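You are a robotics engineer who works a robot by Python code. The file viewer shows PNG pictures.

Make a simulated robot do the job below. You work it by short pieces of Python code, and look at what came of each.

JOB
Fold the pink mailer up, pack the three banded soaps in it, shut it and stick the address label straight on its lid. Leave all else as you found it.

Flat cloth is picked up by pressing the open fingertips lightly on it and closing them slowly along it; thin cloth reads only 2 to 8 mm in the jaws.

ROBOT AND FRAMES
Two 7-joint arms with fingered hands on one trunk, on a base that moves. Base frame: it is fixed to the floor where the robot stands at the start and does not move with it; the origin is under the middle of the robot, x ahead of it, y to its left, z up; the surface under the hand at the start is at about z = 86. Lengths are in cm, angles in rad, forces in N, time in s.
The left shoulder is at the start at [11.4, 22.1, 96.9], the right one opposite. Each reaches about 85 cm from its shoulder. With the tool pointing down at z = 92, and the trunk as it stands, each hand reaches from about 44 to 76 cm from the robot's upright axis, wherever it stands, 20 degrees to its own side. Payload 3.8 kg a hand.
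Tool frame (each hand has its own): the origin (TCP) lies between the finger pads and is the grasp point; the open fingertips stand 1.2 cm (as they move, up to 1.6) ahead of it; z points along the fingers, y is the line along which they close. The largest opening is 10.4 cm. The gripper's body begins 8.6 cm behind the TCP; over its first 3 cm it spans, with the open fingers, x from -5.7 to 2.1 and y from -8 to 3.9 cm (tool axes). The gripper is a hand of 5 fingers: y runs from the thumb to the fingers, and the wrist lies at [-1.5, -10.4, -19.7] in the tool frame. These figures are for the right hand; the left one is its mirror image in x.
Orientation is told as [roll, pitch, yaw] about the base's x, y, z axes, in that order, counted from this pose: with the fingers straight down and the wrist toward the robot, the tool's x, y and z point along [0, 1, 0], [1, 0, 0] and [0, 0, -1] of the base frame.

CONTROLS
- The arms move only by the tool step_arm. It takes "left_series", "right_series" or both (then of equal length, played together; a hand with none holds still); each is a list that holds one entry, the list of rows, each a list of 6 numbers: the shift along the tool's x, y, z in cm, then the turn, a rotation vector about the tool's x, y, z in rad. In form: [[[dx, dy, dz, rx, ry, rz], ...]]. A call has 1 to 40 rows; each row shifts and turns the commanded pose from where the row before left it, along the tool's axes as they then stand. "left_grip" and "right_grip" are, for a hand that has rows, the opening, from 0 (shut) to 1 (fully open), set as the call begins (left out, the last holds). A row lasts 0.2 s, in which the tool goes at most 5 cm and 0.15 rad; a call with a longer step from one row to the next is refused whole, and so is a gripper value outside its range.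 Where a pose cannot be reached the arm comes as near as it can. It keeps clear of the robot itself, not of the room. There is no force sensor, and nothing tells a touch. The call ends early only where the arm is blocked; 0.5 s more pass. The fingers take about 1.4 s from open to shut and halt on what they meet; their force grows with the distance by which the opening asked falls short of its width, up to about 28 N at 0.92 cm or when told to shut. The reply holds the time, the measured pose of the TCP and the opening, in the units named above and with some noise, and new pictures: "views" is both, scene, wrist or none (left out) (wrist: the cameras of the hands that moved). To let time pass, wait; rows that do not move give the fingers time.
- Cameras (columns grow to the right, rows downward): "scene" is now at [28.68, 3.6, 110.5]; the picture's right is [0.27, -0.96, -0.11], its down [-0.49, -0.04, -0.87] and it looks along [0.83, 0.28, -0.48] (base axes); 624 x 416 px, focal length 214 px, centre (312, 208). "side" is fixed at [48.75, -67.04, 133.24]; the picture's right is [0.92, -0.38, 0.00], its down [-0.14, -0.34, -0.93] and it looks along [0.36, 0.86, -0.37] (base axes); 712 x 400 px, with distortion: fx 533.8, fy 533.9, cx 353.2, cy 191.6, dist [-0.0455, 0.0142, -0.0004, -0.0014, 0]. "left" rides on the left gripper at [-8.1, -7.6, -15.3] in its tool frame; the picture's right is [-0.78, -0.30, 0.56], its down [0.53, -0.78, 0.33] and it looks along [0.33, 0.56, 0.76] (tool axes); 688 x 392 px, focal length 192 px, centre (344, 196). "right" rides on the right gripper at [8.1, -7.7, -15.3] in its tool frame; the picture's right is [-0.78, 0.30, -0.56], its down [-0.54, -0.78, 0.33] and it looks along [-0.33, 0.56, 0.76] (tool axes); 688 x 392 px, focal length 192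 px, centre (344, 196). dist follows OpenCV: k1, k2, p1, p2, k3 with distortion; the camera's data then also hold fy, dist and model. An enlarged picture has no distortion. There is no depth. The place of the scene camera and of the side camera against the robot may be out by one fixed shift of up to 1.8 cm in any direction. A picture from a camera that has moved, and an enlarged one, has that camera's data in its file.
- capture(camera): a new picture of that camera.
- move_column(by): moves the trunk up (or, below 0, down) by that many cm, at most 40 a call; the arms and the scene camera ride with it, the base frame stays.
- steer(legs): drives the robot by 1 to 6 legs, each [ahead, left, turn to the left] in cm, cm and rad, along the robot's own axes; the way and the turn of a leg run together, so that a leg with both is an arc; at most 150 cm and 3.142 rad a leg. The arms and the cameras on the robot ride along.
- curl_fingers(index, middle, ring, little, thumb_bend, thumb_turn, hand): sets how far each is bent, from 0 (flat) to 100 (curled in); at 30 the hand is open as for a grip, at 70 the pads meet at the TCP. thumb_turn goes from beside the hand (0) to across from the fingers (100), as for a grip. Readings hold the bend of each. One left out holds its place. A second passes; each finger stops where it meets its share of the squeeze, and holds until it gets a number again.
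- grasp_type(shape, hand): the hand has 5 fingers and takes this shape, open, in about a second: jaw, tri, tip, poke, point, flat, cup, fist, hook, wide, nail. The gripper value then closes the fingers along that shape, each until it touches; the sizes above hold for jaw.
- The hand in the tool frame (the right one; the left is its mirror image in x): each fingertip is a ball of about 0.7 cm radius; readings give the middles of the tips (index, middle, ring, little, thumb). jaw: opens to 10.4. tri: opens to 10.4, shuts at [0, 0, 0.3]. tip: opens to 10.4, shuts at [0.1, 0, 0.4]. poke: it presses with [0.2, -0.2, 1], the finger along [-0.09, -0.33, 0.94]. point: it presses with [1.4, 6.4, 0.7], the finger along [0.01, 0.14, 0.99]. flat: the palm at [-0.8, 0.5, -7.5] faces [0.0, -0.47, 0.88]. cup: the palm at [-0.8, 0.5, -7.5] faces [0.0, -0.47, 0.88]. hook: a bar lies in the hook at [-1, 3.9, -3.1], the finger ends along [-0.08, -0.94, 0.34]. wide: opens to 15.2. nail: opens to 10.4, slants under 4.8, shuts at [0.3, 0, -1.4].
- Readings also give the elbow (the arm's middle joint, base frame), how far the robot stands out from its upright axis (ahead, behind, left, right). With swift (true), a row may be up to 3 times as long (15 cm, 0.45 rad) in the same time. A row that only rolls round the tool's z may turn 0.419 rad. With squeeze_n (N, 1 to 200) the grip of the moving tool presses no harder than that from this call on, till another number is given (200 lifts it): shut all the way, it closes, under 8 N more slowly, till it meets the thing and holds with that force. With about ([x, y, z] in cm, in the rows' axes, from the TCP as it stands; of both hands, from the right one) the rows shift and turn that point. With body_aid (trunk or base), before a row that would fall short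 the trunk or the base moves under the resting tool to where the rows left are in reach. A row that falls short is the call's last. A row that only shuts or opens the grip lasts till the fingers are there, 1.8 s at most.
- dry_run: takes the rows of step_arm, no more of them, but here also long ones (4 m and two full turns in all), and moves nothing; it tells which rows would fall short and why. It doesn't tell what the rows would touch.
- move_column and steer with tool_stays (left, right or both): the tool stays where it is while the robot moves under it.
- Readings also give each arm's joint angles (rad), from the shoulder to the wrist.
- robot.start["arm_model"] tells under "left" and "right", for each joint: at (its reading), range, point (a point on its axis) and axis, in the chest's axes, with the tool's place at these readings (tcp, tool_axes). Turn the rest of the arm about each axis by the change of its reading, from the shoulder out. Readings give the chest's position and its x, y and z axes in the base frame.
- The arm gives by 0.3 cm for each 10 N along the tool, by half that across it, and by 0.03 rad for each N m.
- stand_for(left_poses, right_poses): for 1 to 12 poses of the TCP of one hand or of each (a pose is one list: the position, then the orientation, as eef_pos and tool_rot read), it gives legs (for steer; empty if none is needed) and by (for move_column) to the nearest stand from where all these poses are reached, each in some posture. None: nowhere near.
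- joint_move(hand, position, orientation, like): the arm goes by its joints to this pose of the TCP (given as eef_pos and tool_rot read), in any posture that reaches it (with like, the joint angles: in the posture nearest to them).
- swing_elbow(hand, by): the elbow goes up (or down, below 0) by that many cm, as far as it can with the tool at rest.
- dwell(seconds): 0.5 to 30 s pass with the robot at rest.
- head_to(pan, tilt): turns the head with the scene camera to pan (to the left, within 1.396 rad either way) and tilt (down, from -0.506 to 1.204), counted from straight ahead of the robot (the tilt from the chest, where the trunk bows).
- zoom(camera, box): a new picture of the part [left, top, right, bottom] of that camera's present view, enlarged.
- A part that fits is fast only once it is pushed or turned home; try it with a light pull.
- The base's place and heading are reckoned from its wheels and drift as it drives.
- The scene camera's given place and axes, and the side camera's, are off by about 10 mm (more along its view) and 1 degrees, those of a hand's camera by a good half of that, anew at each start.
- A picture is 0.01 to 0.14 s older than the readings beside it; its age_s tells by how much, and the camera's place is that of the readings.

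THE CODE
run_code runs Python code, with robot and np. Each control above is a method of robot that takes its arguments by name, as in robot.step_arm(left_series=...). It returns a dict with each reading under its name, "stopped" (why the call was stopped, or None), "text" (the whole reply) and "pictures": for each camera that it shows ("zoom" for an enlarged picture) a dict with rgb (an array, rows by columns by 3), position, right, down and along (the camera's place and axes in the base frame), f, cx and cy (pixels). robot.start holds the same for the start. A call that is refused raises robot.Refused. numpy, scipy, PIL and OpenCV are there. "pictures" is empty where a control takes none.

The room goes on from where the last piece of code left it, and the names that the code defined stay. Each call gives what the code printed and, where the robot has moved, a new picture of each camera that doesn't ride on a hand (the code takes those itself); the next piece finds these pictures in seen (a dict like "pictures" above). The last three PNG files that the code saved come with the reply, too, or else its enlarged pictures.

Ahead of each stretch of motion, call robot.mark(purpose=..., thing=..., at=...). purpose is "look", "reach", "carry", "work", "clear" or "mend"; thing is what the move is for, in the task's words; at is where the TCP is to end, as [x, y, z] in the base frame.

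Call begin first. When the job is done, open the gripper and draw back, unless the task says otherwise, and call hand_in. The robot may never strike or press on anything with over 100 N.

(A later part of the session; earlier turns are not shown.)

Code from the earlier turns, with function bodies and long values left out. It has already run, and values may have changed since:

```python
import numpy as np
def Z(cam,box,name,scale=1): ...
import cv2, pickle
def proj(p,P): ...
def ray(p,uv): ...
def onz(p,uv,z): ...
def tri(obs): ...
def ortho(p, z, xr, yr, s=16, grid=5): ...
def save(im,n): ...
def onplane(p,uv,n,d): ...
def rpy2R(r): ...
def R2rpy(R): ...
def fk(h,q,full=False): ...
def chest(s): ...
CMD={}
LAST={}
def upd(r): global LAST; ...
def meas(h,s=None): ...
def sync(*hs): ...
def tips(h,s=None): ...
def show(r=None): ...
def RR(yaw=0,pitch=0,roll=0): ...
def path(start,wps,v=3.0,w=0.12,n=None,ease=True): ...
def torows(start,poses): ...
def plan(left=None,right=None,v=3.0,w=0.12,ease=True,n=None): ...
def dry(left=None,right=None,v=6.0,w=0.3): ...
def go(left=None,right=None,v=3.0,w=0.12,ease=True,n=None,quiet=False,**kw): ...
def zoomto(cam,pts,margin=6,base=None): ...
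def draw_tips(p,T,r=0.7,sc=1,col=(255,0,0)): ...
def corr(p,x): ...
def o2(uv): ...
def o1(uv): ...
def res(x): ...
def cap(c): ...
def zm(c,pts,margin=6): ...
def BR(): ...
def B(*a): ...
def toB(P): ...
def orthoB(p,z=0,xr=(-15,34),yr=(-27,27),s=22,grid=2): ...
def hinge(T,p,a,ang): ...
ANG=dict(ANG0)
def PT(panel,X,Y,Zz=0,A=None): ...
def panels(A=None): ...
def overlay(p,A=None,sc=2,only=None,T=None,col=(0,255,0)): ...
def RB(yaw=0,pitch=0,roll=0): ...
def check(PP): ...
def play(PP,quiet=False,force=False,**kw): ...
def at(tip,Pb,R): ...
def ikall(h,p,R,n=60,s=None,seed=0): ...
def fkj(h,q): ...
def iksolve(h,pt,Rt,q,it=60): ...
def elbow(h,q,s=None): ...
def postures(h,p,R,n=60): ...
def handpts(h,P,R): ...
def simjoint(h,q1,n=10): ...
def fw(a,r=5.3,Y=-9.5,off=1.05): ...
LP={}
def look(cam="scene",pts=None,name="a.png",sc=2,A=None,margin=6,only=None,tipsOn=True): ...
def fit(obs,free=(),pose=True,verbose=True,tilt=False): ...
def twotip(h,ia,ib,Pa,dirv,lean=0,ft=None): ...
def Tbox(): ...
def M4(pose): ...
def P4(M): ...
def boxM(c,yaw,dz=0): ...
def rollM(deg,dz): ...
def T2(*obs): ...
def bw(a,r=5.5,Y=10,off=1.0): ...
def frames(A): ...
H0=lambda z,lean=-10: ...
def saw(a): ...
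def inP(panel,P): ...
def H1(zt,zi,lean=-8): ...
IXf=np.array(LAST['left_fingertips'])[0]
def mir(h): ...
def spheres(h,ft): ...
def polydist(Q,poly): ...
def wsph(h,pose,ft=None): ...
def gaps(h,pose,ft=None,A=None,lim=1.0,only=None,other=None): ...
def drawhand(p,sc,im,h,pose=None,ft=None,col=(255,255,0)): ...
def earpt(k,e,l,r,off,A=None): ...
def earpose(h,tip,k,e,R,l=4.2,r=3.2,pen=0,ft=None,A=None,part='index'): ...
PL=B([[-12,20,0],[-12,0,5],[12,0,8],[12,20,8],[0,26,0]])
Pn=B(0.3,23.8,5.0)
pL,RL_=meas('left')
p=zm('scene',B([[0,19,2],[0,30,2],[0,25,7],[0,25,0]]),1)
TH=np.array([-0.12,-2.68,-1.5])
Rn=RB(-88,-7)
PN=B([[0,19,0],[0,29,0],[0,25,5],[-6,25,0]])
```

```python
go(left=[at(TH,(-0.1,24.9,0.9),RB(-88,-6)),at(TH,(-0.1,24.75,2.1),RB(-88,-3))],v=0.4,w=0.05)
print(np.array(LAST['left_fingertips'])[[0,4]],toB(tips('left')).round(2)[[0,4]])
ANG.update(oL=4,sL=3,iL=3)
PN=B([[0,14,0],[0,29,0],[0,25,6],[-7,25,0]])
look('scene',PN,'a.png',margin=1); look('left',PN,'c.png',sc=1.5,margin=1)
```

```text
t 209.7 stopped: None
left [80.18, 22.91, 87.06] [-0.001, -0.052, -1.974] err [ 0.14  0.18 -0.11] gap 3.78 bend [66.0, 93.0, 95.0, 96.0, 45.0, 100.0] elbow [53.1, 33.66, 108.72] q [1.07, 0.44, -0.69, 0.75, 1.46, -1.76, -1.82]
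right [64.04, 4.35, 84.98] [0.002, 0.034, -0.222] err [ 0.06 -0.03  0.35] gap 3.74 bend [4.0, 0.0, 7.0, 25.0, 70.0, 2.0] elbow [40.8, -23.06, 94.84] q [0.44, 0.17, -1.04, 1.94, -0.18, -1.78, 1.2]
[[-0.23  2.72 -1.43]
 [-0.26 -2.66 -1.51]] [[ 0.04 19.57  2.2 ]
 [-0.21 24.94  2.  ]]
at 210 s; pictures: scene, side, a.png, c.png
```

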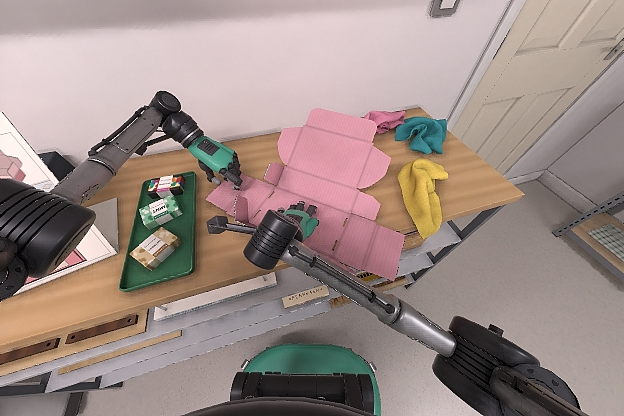

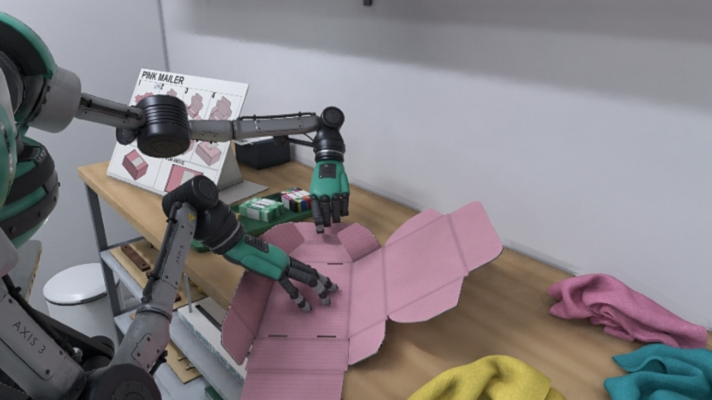

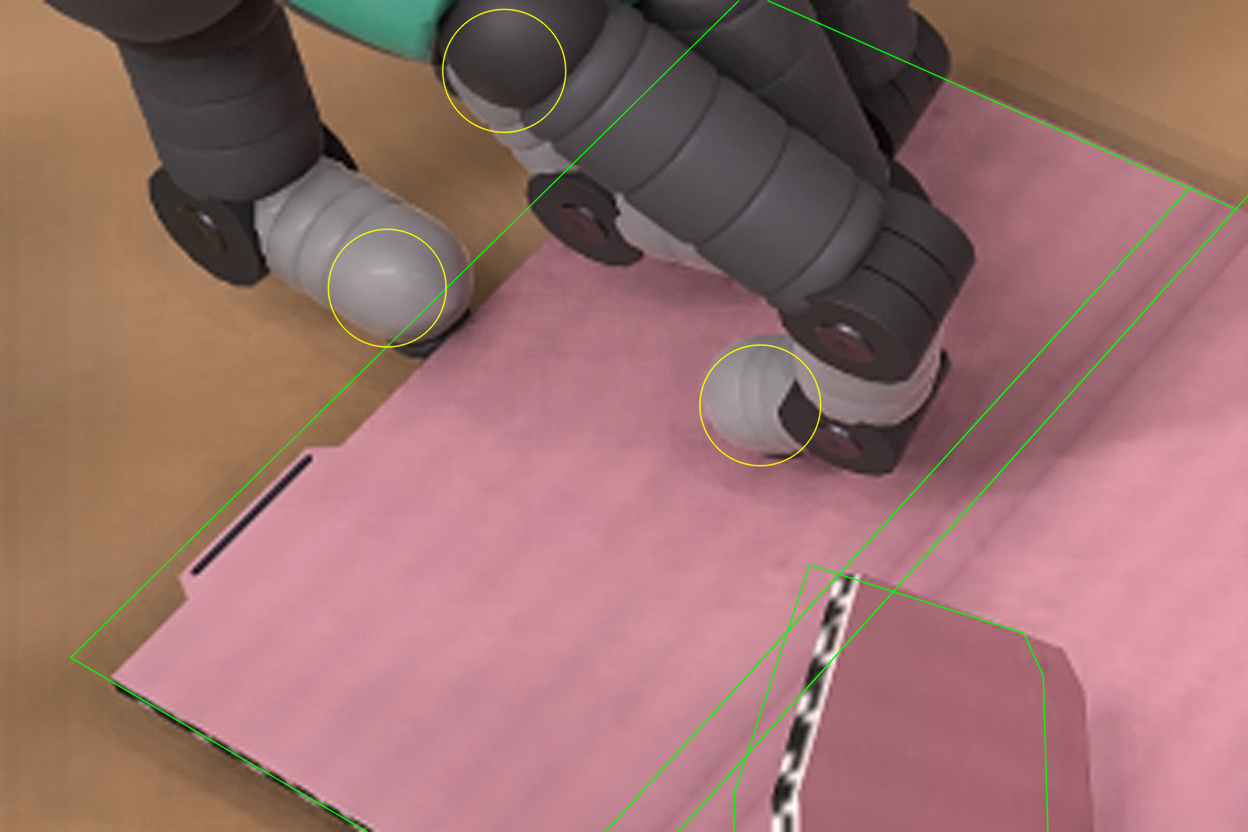

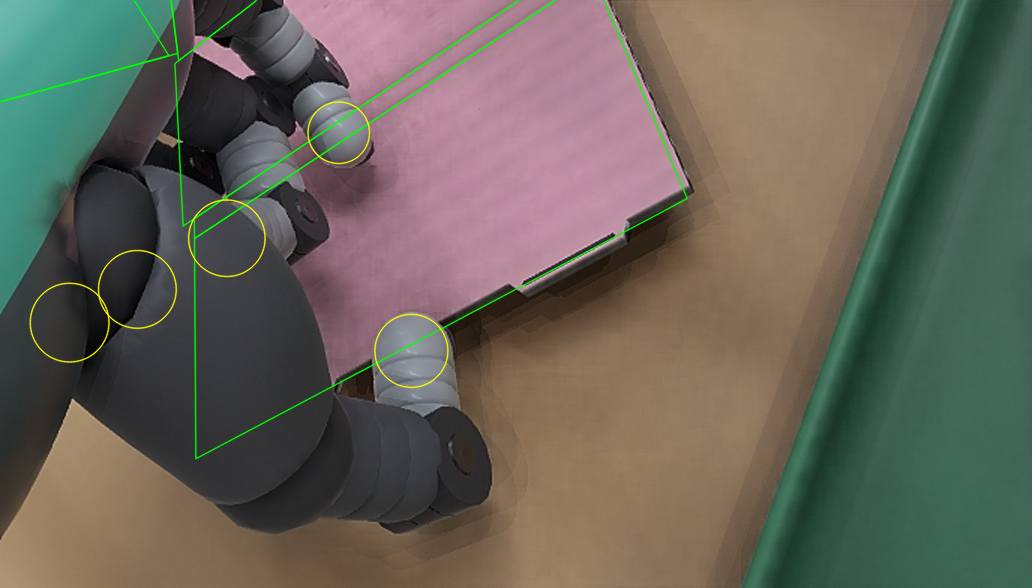

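```python
NT=TH+np.array([0,0.5,0.62])
def endpt(ps,ph,X=-0.1): return PT('iL',X,24.78,-0.12,dict(oL=ps,sL=ph/2,iL=ph/2))
print(toB(meas('left')[0]+meas('left')[1]@NT).round(2),toB(CMD['left'][0]+CMD['left'][1]@NT).round(2),endpt(4,6).round(2))
off=np.array([0,-0.42,0])
W=[]
for ps,ph,pt in ((7,12,5),(12,20,14),(20,29,25),(28,36,34),(37,42,42)):
    w=at(NT,endpt(ps,ph)+off,RB(-88,pt)); W.append(w)
    print(endpt(ps,ph).round(2),gaps('left',w,A=dict(oL=ps,sL=ph/2,iL=ph/2),other=('right',meas('right'))))
robot.mark(purpose="work",thing="pink mailer: lift the left side panel",at=list(map(float,W[-1][0])))
go(left=W,v=1.0,w=0.07)
ANG.update(oL=37,sL=21,iL=21)
PN=B([[0,9,0],[0,26,0],[0,20,12],[-9,20,0],[9,12,6]])
look('scene',PN,'a.png',margin=2); look('left',PN,'c.png',sc=1.5,margin=1); look('side',PN,'b.png',sc=1.5,margin=1)
```

```text
[-0.05 24.44  1.4 ] [-0.08 24.22  1.51] [-0.1  24.68  1.51]
[-0.1  24.41  2.88] {'iL:thumb': -0.1, 'other index/thumb': 11.5}
[-0.1  23.7   4.84] {'iL:thumb': -0.03, 'other index/thumb': 10.6}
[-0.1  22.19  7.27] {'iL:thumb': 0.04, 'other index/thumb': 9.4}
[-0.1  20.38  9.14] {'iL:thumb': 0.11, 'other index/thumb': 8.1}
[-0.1  18.18 10.63] {'iL:thumb': 0.16, 'other index/thumb': 6.8}
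t 212.8 stopped: None
left [77.62, 17.9, 94.99] [0.0, 0.735, -1.977] err [-0.11 -0.1   0.04] gap 3.77 bend [66.0, 93.0, 95.0, 96.0, 46.0, 100.0] elbow [53.7, 34.66, 110.19] q [1.14, 0.49, -1.03, 1.5, 1.02, -1.84, -1.16]
right [64.01, 4.34, 84.95] [0.001, 0.036, -0.219] err [ 0.03 -0.04  0.32] gap 3.74 bend [3.0, 0.0, 7.0, 24.0, 70.0, 0.0] elbow [40.73, -23.46, 94.89] q [0.44, 0.17, -1.04, 1.94, -0.18, -1.78, 1.19]
at 213 s; pictures: scene, side, a.png, c.png, b.png
```

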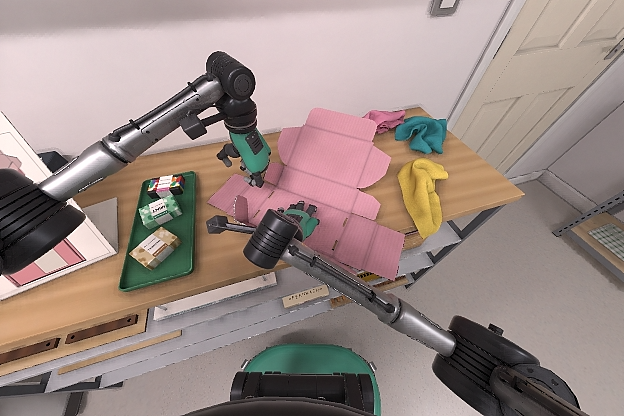

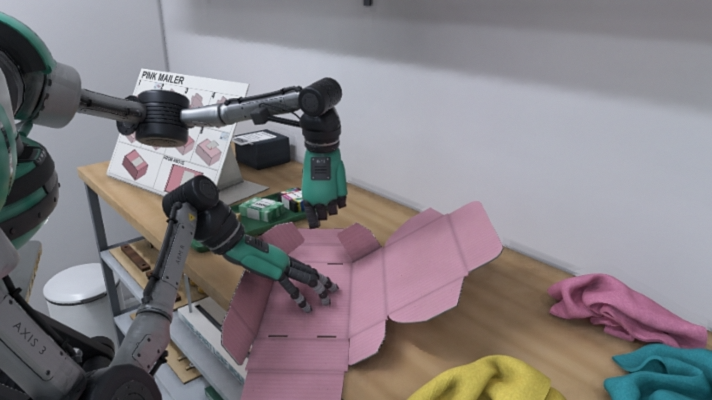

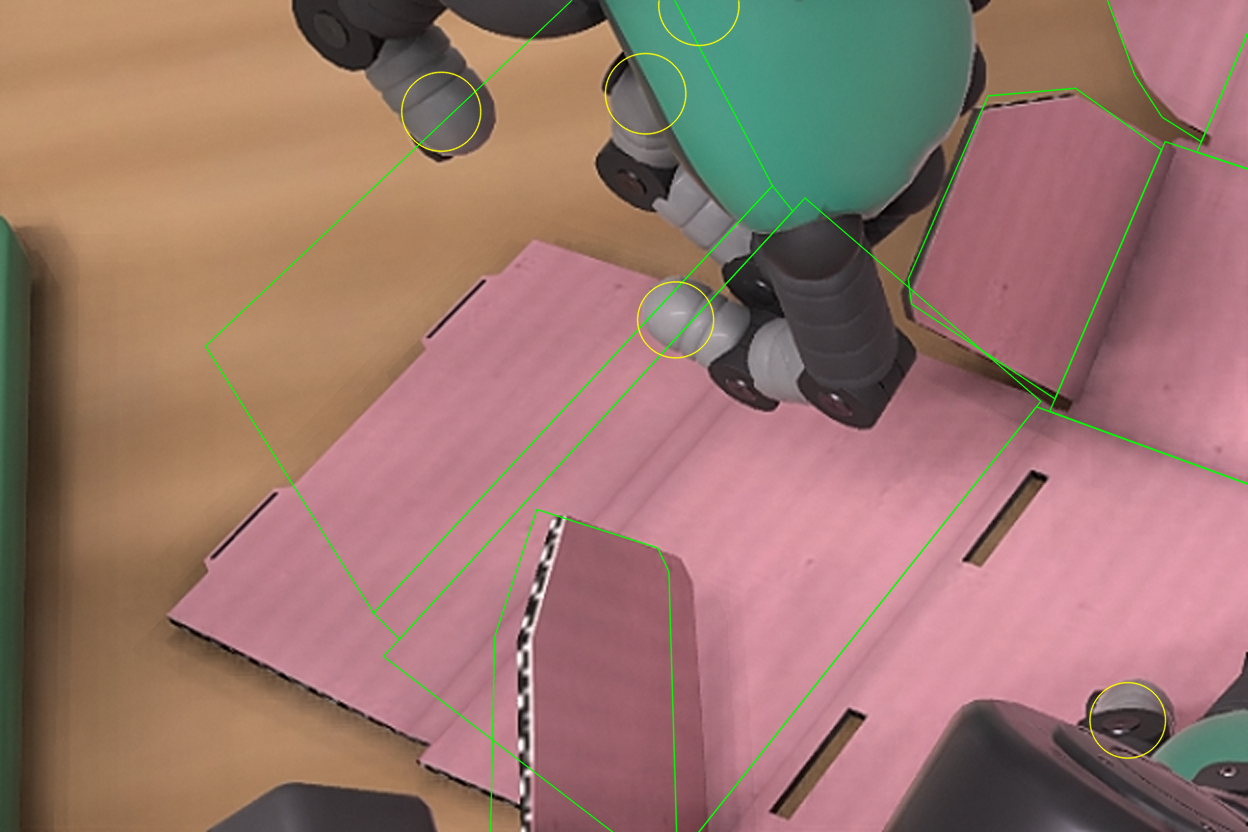

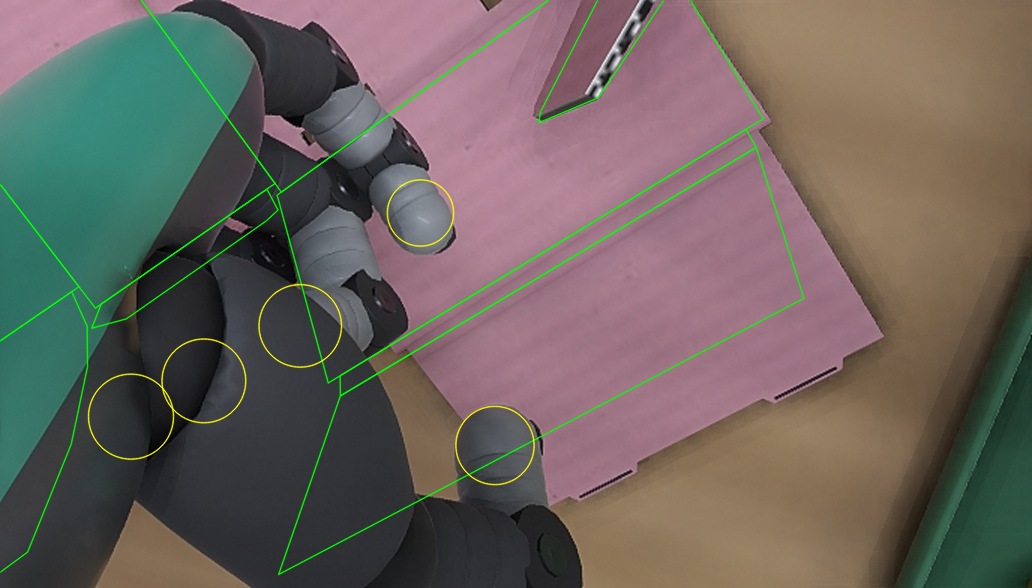

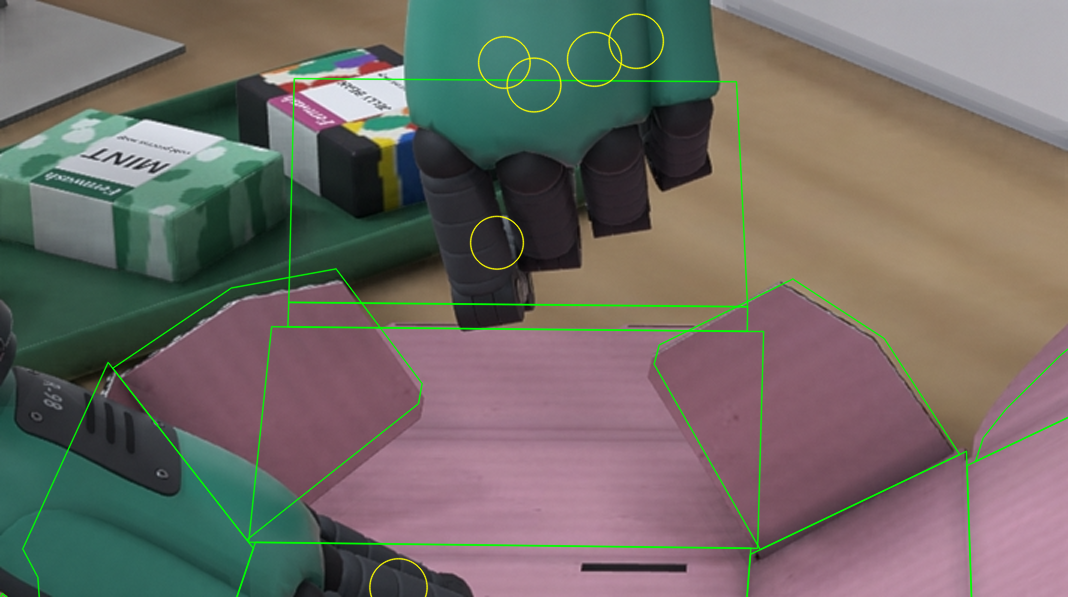

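```python
ANG.update(oL=0,sL=0,iL=0)
fit([('a',(1005,517),'base',3.5,10.66),('a',(818,763),'base',-3.5,10.66),('a',(168,618),'iL',-6.05,24.78),('a',(536,240),'iL',6.05,24.78),('c',(883,336),'iL',-6.05,24.78),('c',(770,122),'oL',-6.8,17.8),('a',(418,762),'oL',-6.8,17.8),('b',(634,567),'base',3.5,10.66),('a',(560,517),'eFL',-11.3,17.2),('b',(341,281),'eFL',-11.3,17.2),('b',(782,283),'eBL',11.3,17.2),('a',(975,109),'eBL',11.3,17.2),('b',(967,452),'Bk',13.1,11)],('F','eFL','Bk','eBL','oL','iL'))
p=cap('scene'); save(orthoB(p,0,(-30,45),(-40,50),s=12,grid=5),'a.png')
PS=np.array([[55,28,86],[88,48,86],[55,46,92],[88,34,92]])
ps=zm('scene',PS,2); pb=zm('side',PS,2); save(cv2.resize(ps['rgb'],None,fx=2,fy=2,interpolation=cv2.INTER_CUBIC),'s.png'); LP['s']=(ps,2); save(cv2.resize(pb['rgb'],None,fx=1.5,fy=1.5,interpolation=cv2.INTER_CUBIC),'t.png'); LP['t']=(pb,1.5)
```

```text
BOX [70.4   2.44] -0.4393 {'F': 58.8, 'eFL': 62.7, 'Bk': 31.6, 'eBL': 77.5, 'oL': 0.6, 'iL': -0.6} res [0.05 0.04 0.06 0.05 0.13 0.15 0.05 0.04 0.09 0.1  0.12 0.13 0.13]
at 213 s; pictures: a.png, s.png, t.png
```

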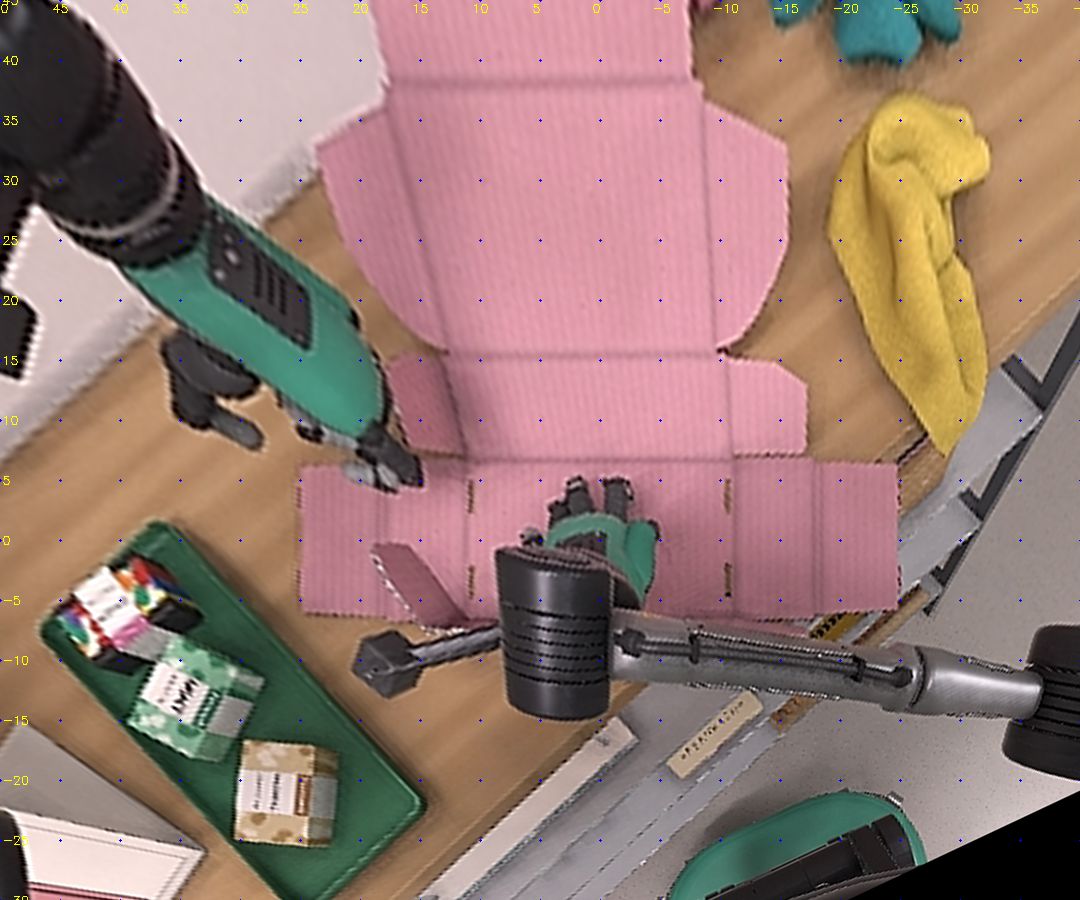

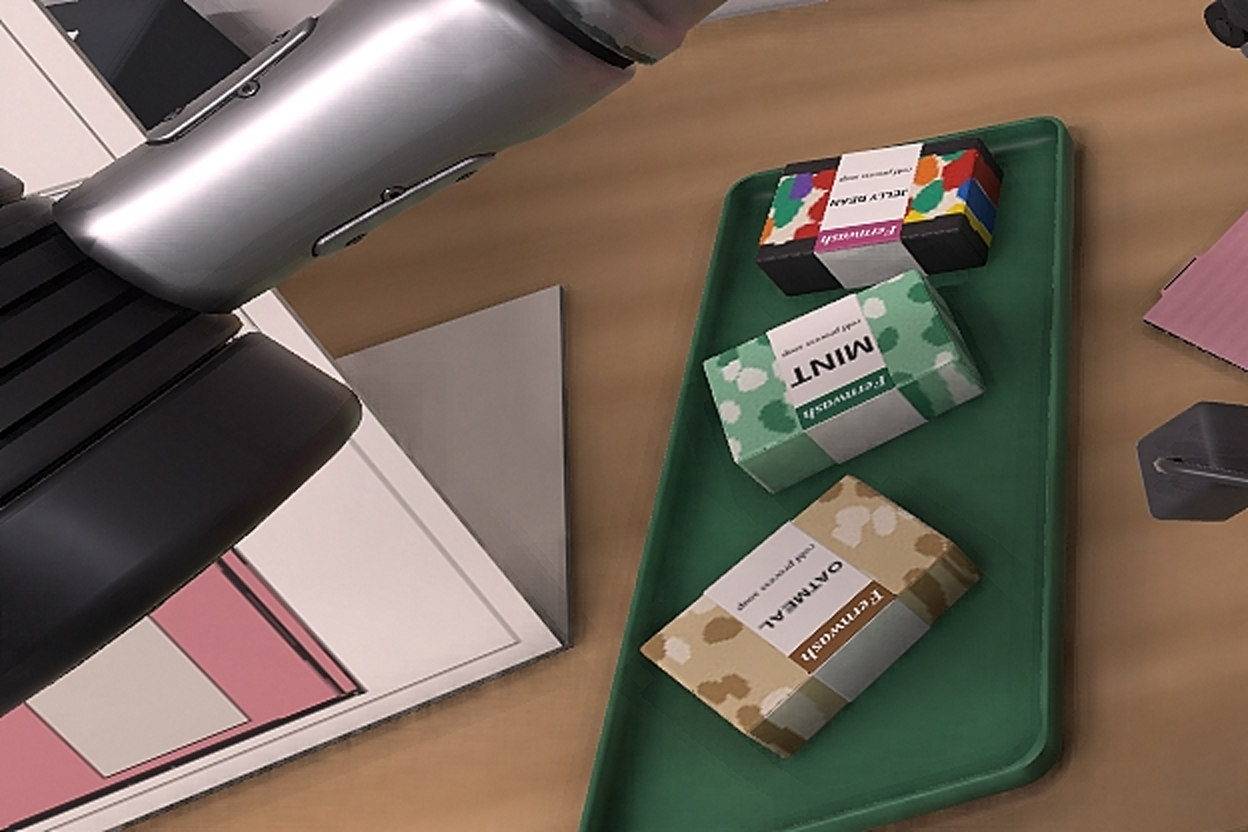

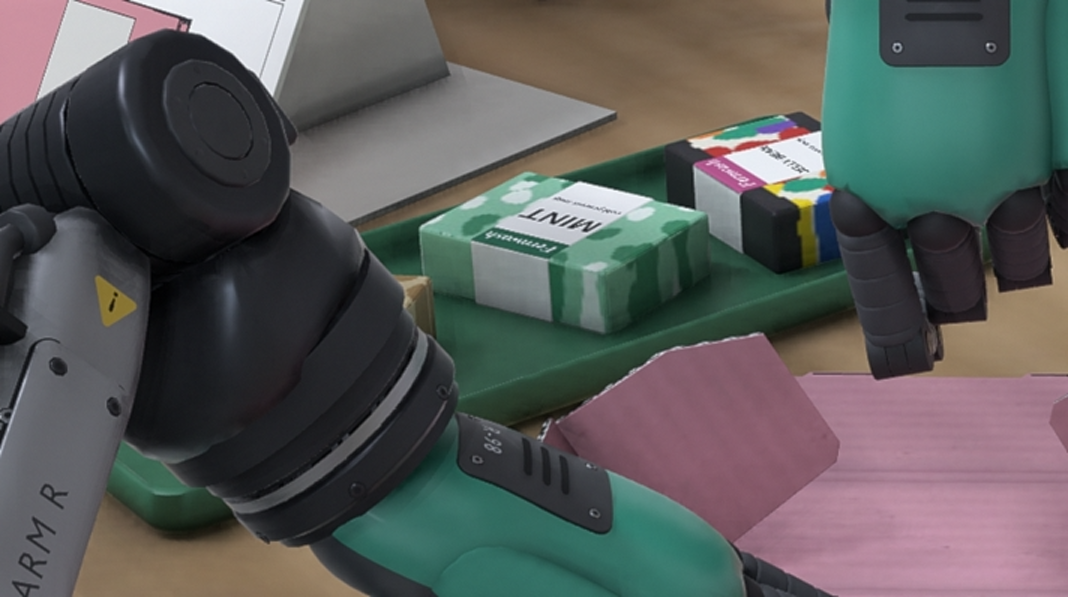

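```python
_frames2=frames
def frames(A):
    T=_frames2(A); M=hinge(np.eye(4),(6.62,0,-0.25),(0,1,0),A.get('tip',0))
    return {k:M@v for k,v in T.items()}
ANG['tip']=0
print(PT('base',-6.62,0,0,dict(tip=26)).round(2),PT('Bk',13.1,0,0,dict(tip=26)).round(2))
ftR=np.array(LAST['right_fingertips']); MIDr=ftR[1].copy()
Rt=RB(12,18)
WR=[at(MIDr,(4.6,0.3,2.6),RB(12,6)),at(MIDr,(8.5,0.3,4.6),RB(12,14)),at(MIDr,(10.4,0.3,3.7),Rt)]
for w in WR: print(gaps('right',w,lim=1.5))
WR2=[]
for th in (0,13,26):
    w=at(MIDr,PT('Bk',11.6,0.3,0.6,dict(tip=th)),Rt); WR2.append(w); print(th,toB(w[0]+w[1]@MIDr).round(2),gaps('right',w,A=dict(tip=th),lim=2))
Rk=RB(-78,-22)
WL=[at(TH,(0.5,25,9),RB(-82,5)),at(TH,(0.5,27.2,4.5),Rk)]
for w in WL: print(gaps('left',w,A=dict(tip=29),lim=2))
for P in ((0.5,27.2,2.2),(0.5,23.6,2.2)): print(gaps('left',at(TH,P,Rk),A=dict(tip=26),lim=2))
dry(left=WL+[at(TH,(0.5,27.2,2.2),Rk),at(TH,(0.5,23.6,2.2),Rk)],right=WR+WR2)
```

```text
[-5.17  0.    5.78] [13.18  0.    0.61]
{}
{}
{'Bk:ring': 1.48, 'Bk:middle': 0.55, 'lid:middle': 1.11}
0 [10.55  0.3   3.12] {'Bk:middle': -0.02, 'Bk:ring': 0.91, 'Bk:index': 1.04, 'lid:ring': 1.86, 'lid:middle': 0.92}
13 [11.21  0.3   2.15] {'Bk:middle': -0.02, 'Bk:ring': 0.77, 'Bk:index': 0.74, 'lid:ring': 1.93, 'lid:middle': 0.92, 'bench:middle': 1.81}
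26 [11.63  0.3   1.06] {'Bk:middle': -0.02, 'Bk:ring': 0.59, 'Bk:little': 1.55, 'Bk:index': 0.41, 'lid:ring': 1.97, 'lid:middle': 0.92, 'bench:middle': 0.72, 'bench:ring': 1.24, 'bench:little': 1.96, 'bench:index': 0.99}
{}
{'iL:thumb': 1.73}
{'iL:thumb': 1.63, 'iL:index': 0.74, 'bench:thumb': 1.84}
{'oL:index': 0.98, 'sL:index': 0.75, 'iL:thumb': -0.2, 'iL:index': 0.74, 'bench:thumb': 1.84}
left hand would fall short: row 4 (row 4: the arm is stretched; short by 0.4 cm and 0.052 rad; another posture of the arm reaches the last pose; with body_aid the robot looks for a place from which the rows are in reach)
left fingertips at the last pose, as now bent (base frame): [[79.7, 18.7, 90.4], [81.7, 22.3, 92.4], [83.4, 22.6, 93.0], [84.5, 22.6, 93.5], [80.8, 23.5, 88.6]]
right fingertips at the last pose, as now bent (base frame): [[79.8, -1.0, 87.7], [81.0, -2.3, 87.5], [78.5, -5.5, 87.9], [75.3, -6.3, 88.7], [77.9, 2.3, 91.2]]
at 213 s; pictures: scene, side
```

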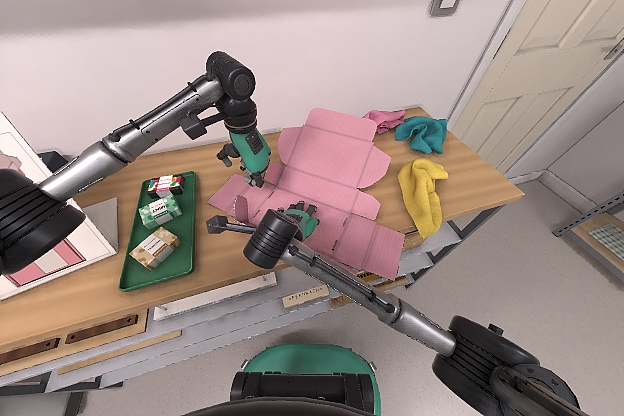

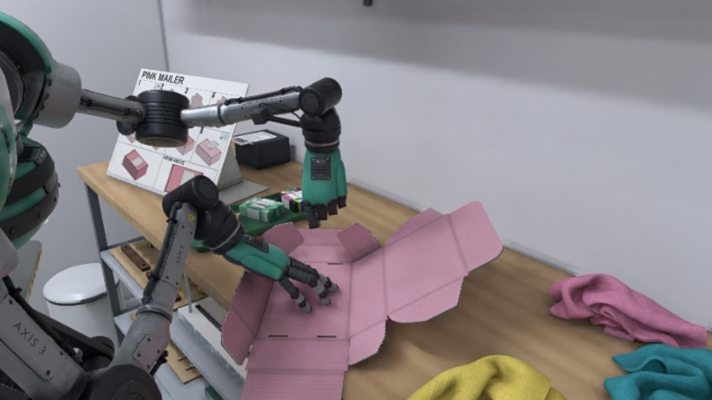

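```python
Rk=RB(-71,-22)
WL=[at(TH,(0.5,25,9),RB(-78,5)),at(TH,(0.3,27.3,4.3),Rk)]
robot.mark(purpose="mend",thing="pink mailer: tip it back to get under the left side panel",at=list(map(float,WR2[-1][0])))
go(left=WL,right=WR,v=2.5,w=0.12,quiet=True)
go(right=WR2,v=0.7)
ANG['tip']=26
PN=B([[-10,26,6],[-10,-12,6],[14,26,0],[14,-12,0],[0,30,10]])
look('scene',PN,'a.png',margin=2); look('left',B([[-7,25,6],[7,25,0],[0,15,4],[0,29,0]]),'c.png',sc=1.5,margin=1); look('side',PN,'b.png',sc=1.5,margin=1)
```

```text
t 217.7 stopped: None
left [82.12, 23.99, 90.34] [-0.005, -0.385, -1.681] err [ 0.05  0.01 -0.  ] gap 3.77 bend [66.0, 93.0, 95.0, 96.0, 46.0, 100.0] elbow [53.9, 34.12, 110.44] q [1.11, 0.44, -0.52, 0.5, 1.66, -1.74, -1.79]
right [70.34, -0.18, 88.62] [0.004, 0.314, -0.231] err [ 0.08 -0.14  0.06] gap 3.63 bend [4.0, 0.0, 7.0, 29.0, 70.0, 0.0] elbow [47.47, -25.92, 99.99] q [0.71, 0.23, -0.86, 1.76, 0.36, -1.84, 1.11]
at 218 s; pictures: scene, side, a.png, c.png, b.png
```

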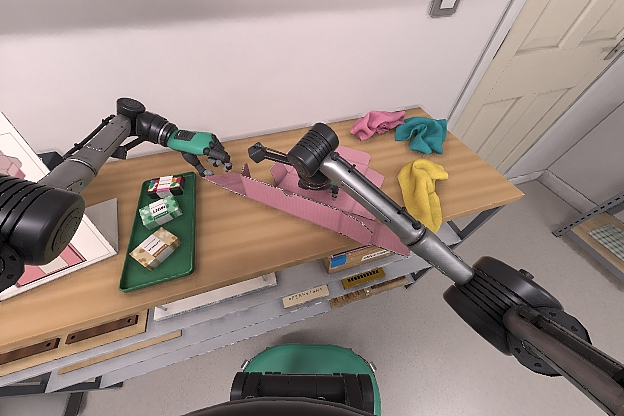

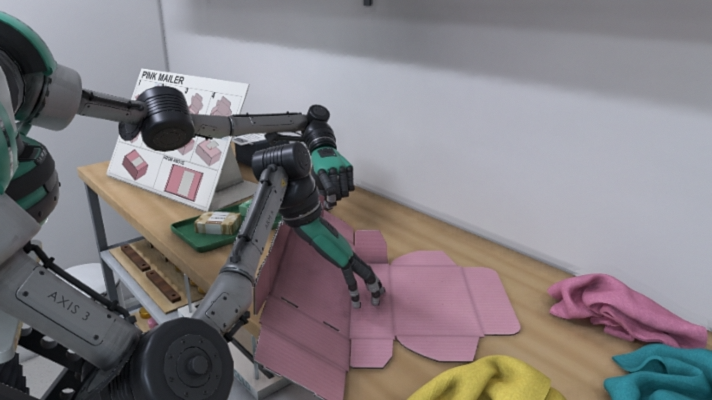

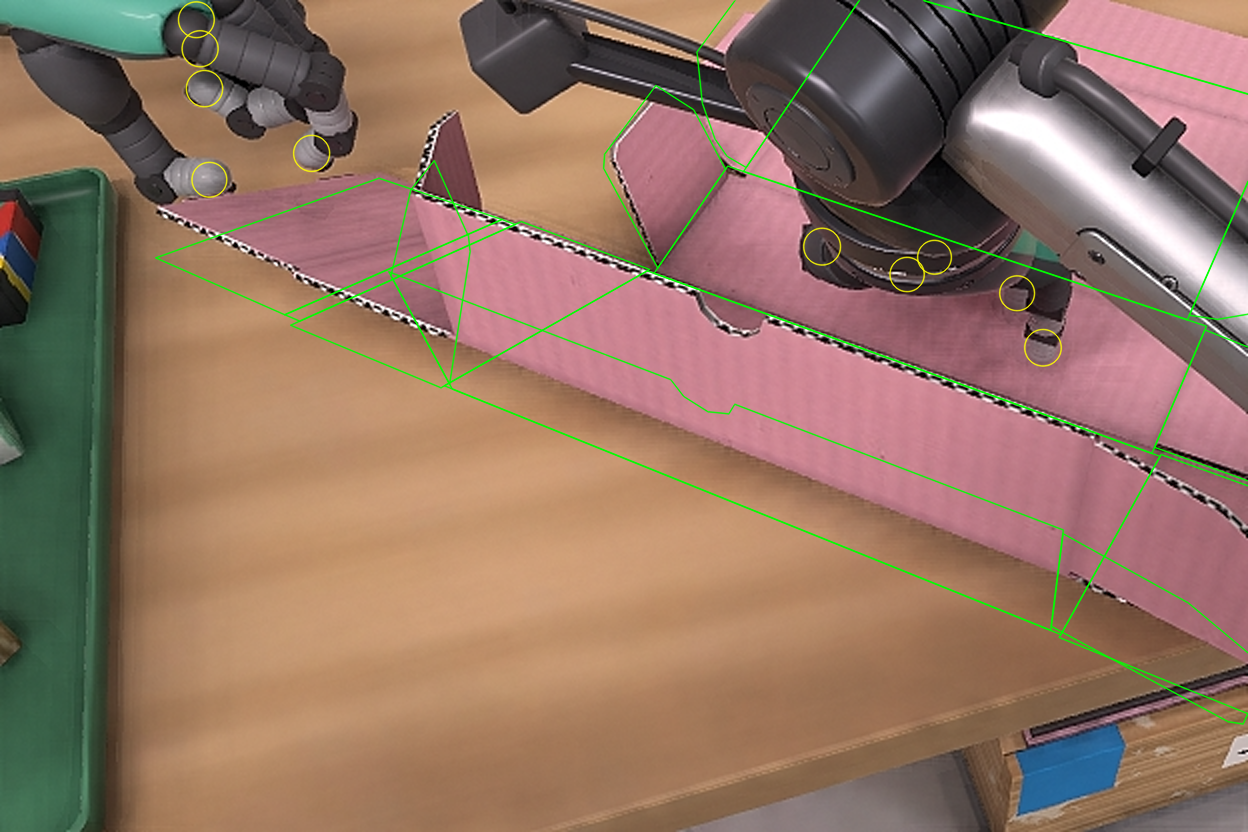

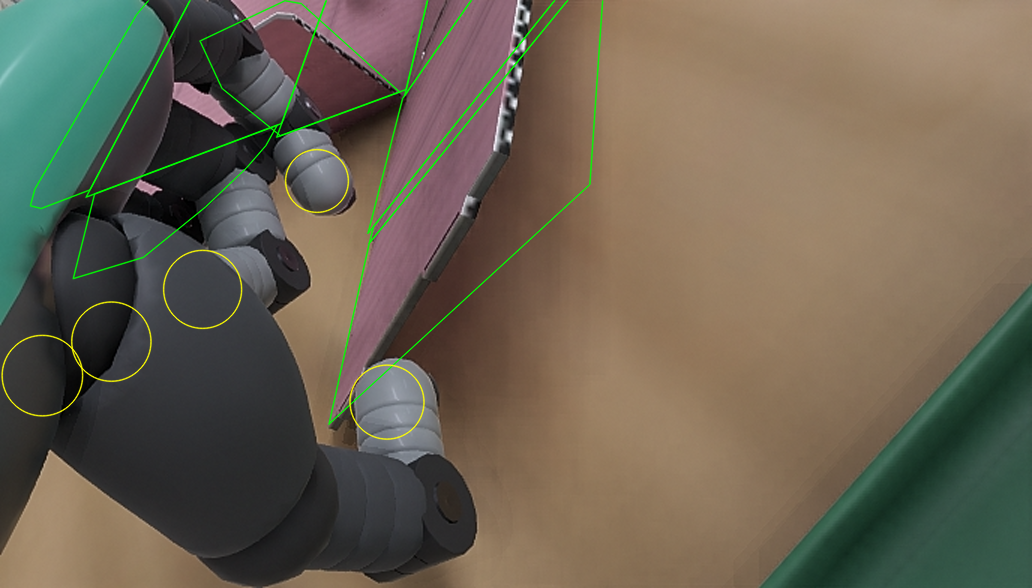

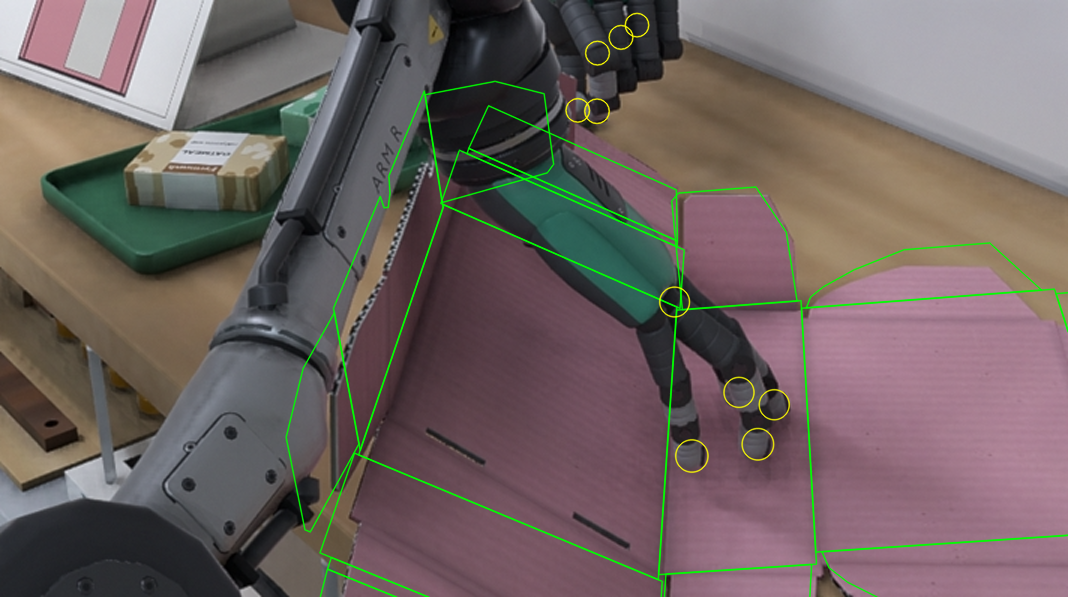

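```python
fit([('a',(158,210),'iL',-6.05,24.78),('a',(415,192),'F',-13.1,11),('a',(452,335),'base',-6.62,11.33),('c',(503,152),'iL',-6.05,24.78),('c',(333,428),'iL',6.05,24.78),('b',(455,446),'base',-3.5,-10.66),('b',(601,530),'base',3.5,-10.66),('a',(745,172),'Bk',13.1,11),('b',(820,552),'Bk',13.1,-11),('a',(1095,437),'F',-13.1,-11)],('tip','F','Bk'))
print(gaps('right',meas('right'),lim=2))
for X in (0.6,1.0):
    W=[at(TH,(X-0.9,26.8,2.3),Rk),at(TH,(X,23.5,2.15),Rk)]
    print(X,[gaps('left',w,lim=1.5) for w in W])
dry(left=W)
```

```text
BOX [70.48  2.34] -0.4361 {'tip': 34.1, 'F': 58.9, 'Bk': 40.4} res [0.06 0.01 0.   0.24 0.28 0.19 0.17 0.83 0.43 0.1 ]
{'base:little': 1.92, 'Bk:middle': -0.07, 'Bk:ring': 0.47, 'Bk:little': 1.58, 'Bk:index': 0.44, 'lid:ring': 1.93, 'lid:middle': 1.03, 'bench:middle': 0.7, 'bench:ring': 1.15, 'bench:little': 1.95, 'bench:index': 1.03}
0.6 [{'iL:index': -0.24}, {'oL:index': 0.52, 'sL:index': 0.17, 'iL:thumb': 0.81, 'iL:index': 0.14}]
1.0 [{'iL:index': -0.02}, {'oL:index': 0.69, 'sL:index': 0.39, 'iL:thumb': 0.59, 'iL:index': 0.37}]
every row is in reach
left fingertips at the last pose, as now bent (base frame): [[80.7, 18.3, 90.4], [82.2, 22.0, 92.4], [83.9, 22.5, 92.9], [85.0, 22.7, 93.5], [81.2, 23.1, 88.5]]
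at 218 s; pictures: scene, side
```

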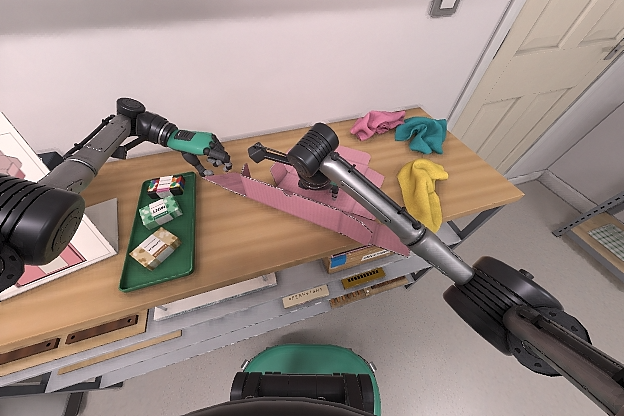

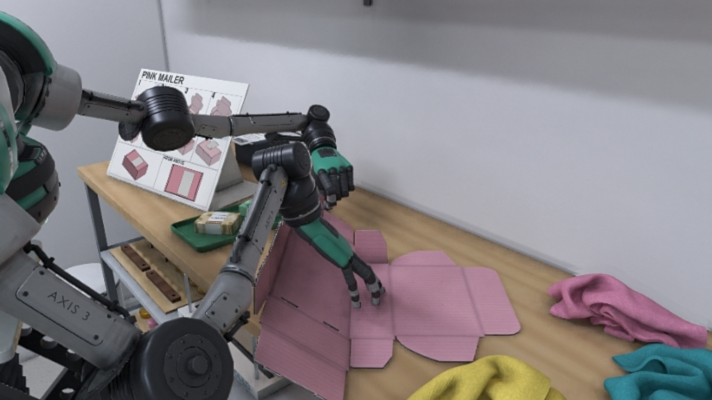

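```python
ANG['Bk']=34
W=[at(TH,(0.7,26.9,2.6),Rk),at(TH,(1.2,23.5,2.25),Rk)]
robot.mark(purpose="reach",thing="pink mailer: under the left side panel",at=list(map(float,W[-1][0])))
go(left=W,v=1.2)
ftR=np.array(LAST['right_fingertips']); MIDr=ftR[1].copy()
def tipcontact(w):
    for th in np.arange(34,-1,-1.0):
        g=gaps('right',w,A=dict(tip=th),lim=9,only=['base'])
        if min(g.values())>-0.15: return th
    return 0
WR=[]
for P,pt in (((10.5,0.3,2.6),26),((7.5,0.3,3.4),36),((4.8,0.3,3.0),38),((4.5,0.3,1.9),32),((4.5,0.3,1.1),22),((4.5,0.3,0.7),12),((4.5,0.3,0.5),4)):
    w=at(MIDr,P,RB(12,pt)); WR.append(w); th=tipcontact(w); print(P,pt,th,gaps('right',w,A=dict(tip=th),lim=2.0))
dry(right=WR)
look('left',B([[-7,25,6],[7,25,0],[0,15,4],[0,29,0]]),'c.png',sc=1.5,margin=1)
```

```text
t 219.1 stopped: None
left [81.32, 20.03, 88.29] [-0.005, -0.382, -1.681] err [ 0.03 -0.07 -0.  ] gap 3.77 bend [66.0, 93.0, 95.0, 96.0, 46.0, 100.0] elbow [52.43, 33.98, 107.26] q [0.99, 0.42, -0.5, 0.68, 1.66, -1.67, -1.7]
right [70.31, -0.16, 88.63] [0.005, 0.313, -0.231] err [ 0.05 -0.12  0.07] gap 3.63 bend [4.0, 0.0, 7.0, 29.0, 70.0, 0.0] elbow [47.47, -25.92, 99.99] q [0.71, 0.23, -0.86, 1.76, 0.36, -1.84, 1.11]
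(10.5, 0.3, 2.6) 26 34.0 {}
(7.5, 0.3, 3.4) 36 34.0 {}
(4.8, 0.3, 3.0) 38 34.0 {'base:middle': 0.81, 'base:ring': 1.32, 'base:little': 1.53, 'base:index': 0.68, 'F:thumb': 1.31}
(4.5, 0.3, 1.9) 32 28.0 {'base:middle': 0.03, 'base:ring': 0.48, 'base:little': 0.65, 'base:index': -0.08, 'F:thumb': 1.22, 'bench:middle': 1.56}
(4.5, 0.3, 1.1) 22 15.0 {'base:middle': -0.11, 'base:ring': 0.25, 'base:little': 0.52, 'base:index': -0.11, 'Bk:middle': 1.8, 'bench:middle': 0.76, 'bench:ring': 1.34, 'bench:index': 1.19}
(4.5, 0.3, 0.7) 12 5.0 {'base:middle': -0.11, 'base:ring': 0.11, 'base:little': 0.32, 'base:index': -0.08, 'Bk:middle': 1.6, 'bench:middle': 0.36, 'bench:ring': 0.66, 'bench:little': 1.12, 'bench:index': 0.53}
(4.5, 0.3, 0.5) 4 0 {'base:middle': -0.12, 'base:ring': -0.05, 'base:little': -0.06, 'base:index': -0.16, 'F:thumb': 1.72, 'Bk:middle': 1.53, 'bench:middle': 0.16, 'bench:ring': 0.23, 'bench:little': 0.22, 'bench:index': 0.12}
every row is in reach
right fingertips at the last pose, as now bent (base frame): [[73.4, 1.8, 86.8], [74.6, 0.6, 86.9], [72.2, -2.6, 87.0], [68.6, -3.3, 87.0], [70.8, 5.2, 89.7]]
at 219 s; pictures: scene, side, c.png
```

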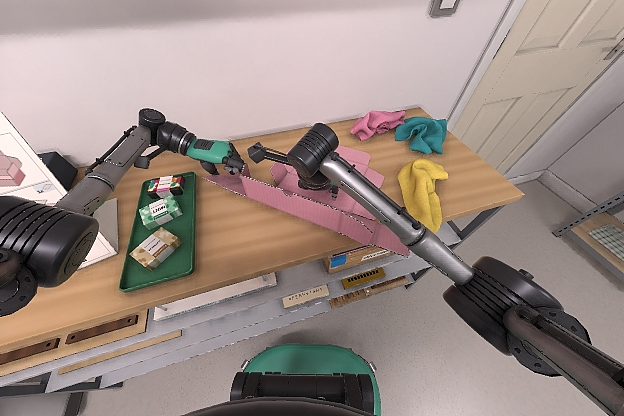

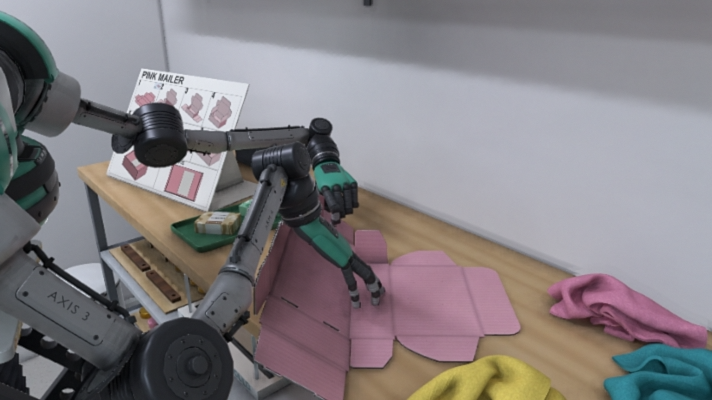

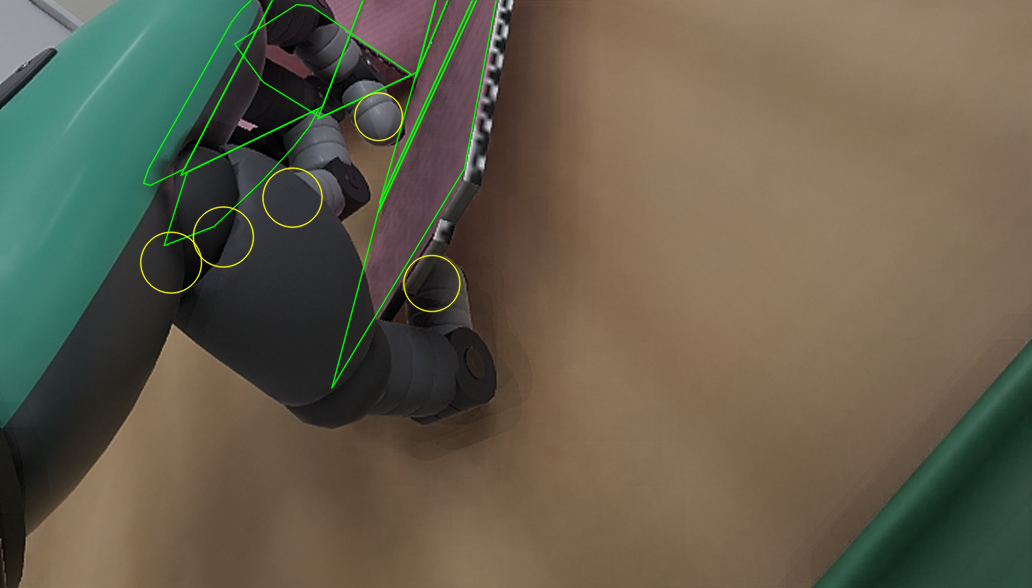

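```python
robot.mark(purpose="work",thing="pink mailer: press its floor down",at=list(map(float,WR[-1][0])))
go(right=WR[:3],v=2.0,w=0.11,quiet=True)
go(right=WR[3:]+[at(MIDr,(4.5,0.3,-0.45),RB(12,4))],left=[at(TH,(1.3,23.0,2.25),Rk)],v=0.6,w=0.09)
ANG.update(tip=0,Bk=32,oL=9,sL=4.5,iL=4.5)
print(toB(tips('right')).round(2))
PN=B([[-10,26,6],[-10,-5,6],[14,26,0],[14,-5,0],[0,30,10]])
look('scene',PN,'a.png',margin=2); look('left',B([[-7,25,3],[7,25,0],[0,12,4],[0,29,0]]),'c.png',sc=1.5,margin=1); look('side',PN,'b.png',sc=1.5,margin=1)
```

```text
t 225.7 stopped: None
left [81.3, 19.55, 88.26] [-0.003, -0.385, -1.681] err [ 0.13 -0.05 -0.03] gap 3.78 bend [66.0, 93.0, 95.0, 96.0, 45.0, 100.0] elbow [52.12, 33.53, 107.02] q [0.99, 0.41, -0.5, 0.68, 1.66, -1.66, -1.7]
right [64.01, 2.66, 84.99] [0.005, 0.033, -0.227] err [ 0.   -0.05  0.53] gap 3.65 bend [4.0, 0.0, 7.0, 28.0, 70.0, 2.0] elbow [50.51, -29.47, 104.17] q [0.96, 0.39, -1.48, 1.98, 0.31, -1.74, 1.69]
[[ 2.75  0.8   0.37]
 [ 4.43  0.2   0.53]
 [ 3.52 -3.92  0.44]
 [ 0.73 -5.94  0.32]
 [-1.12  2.69  3.08]]
at 226 s; pictures: scene, side, a.png, c.png, b.png
```

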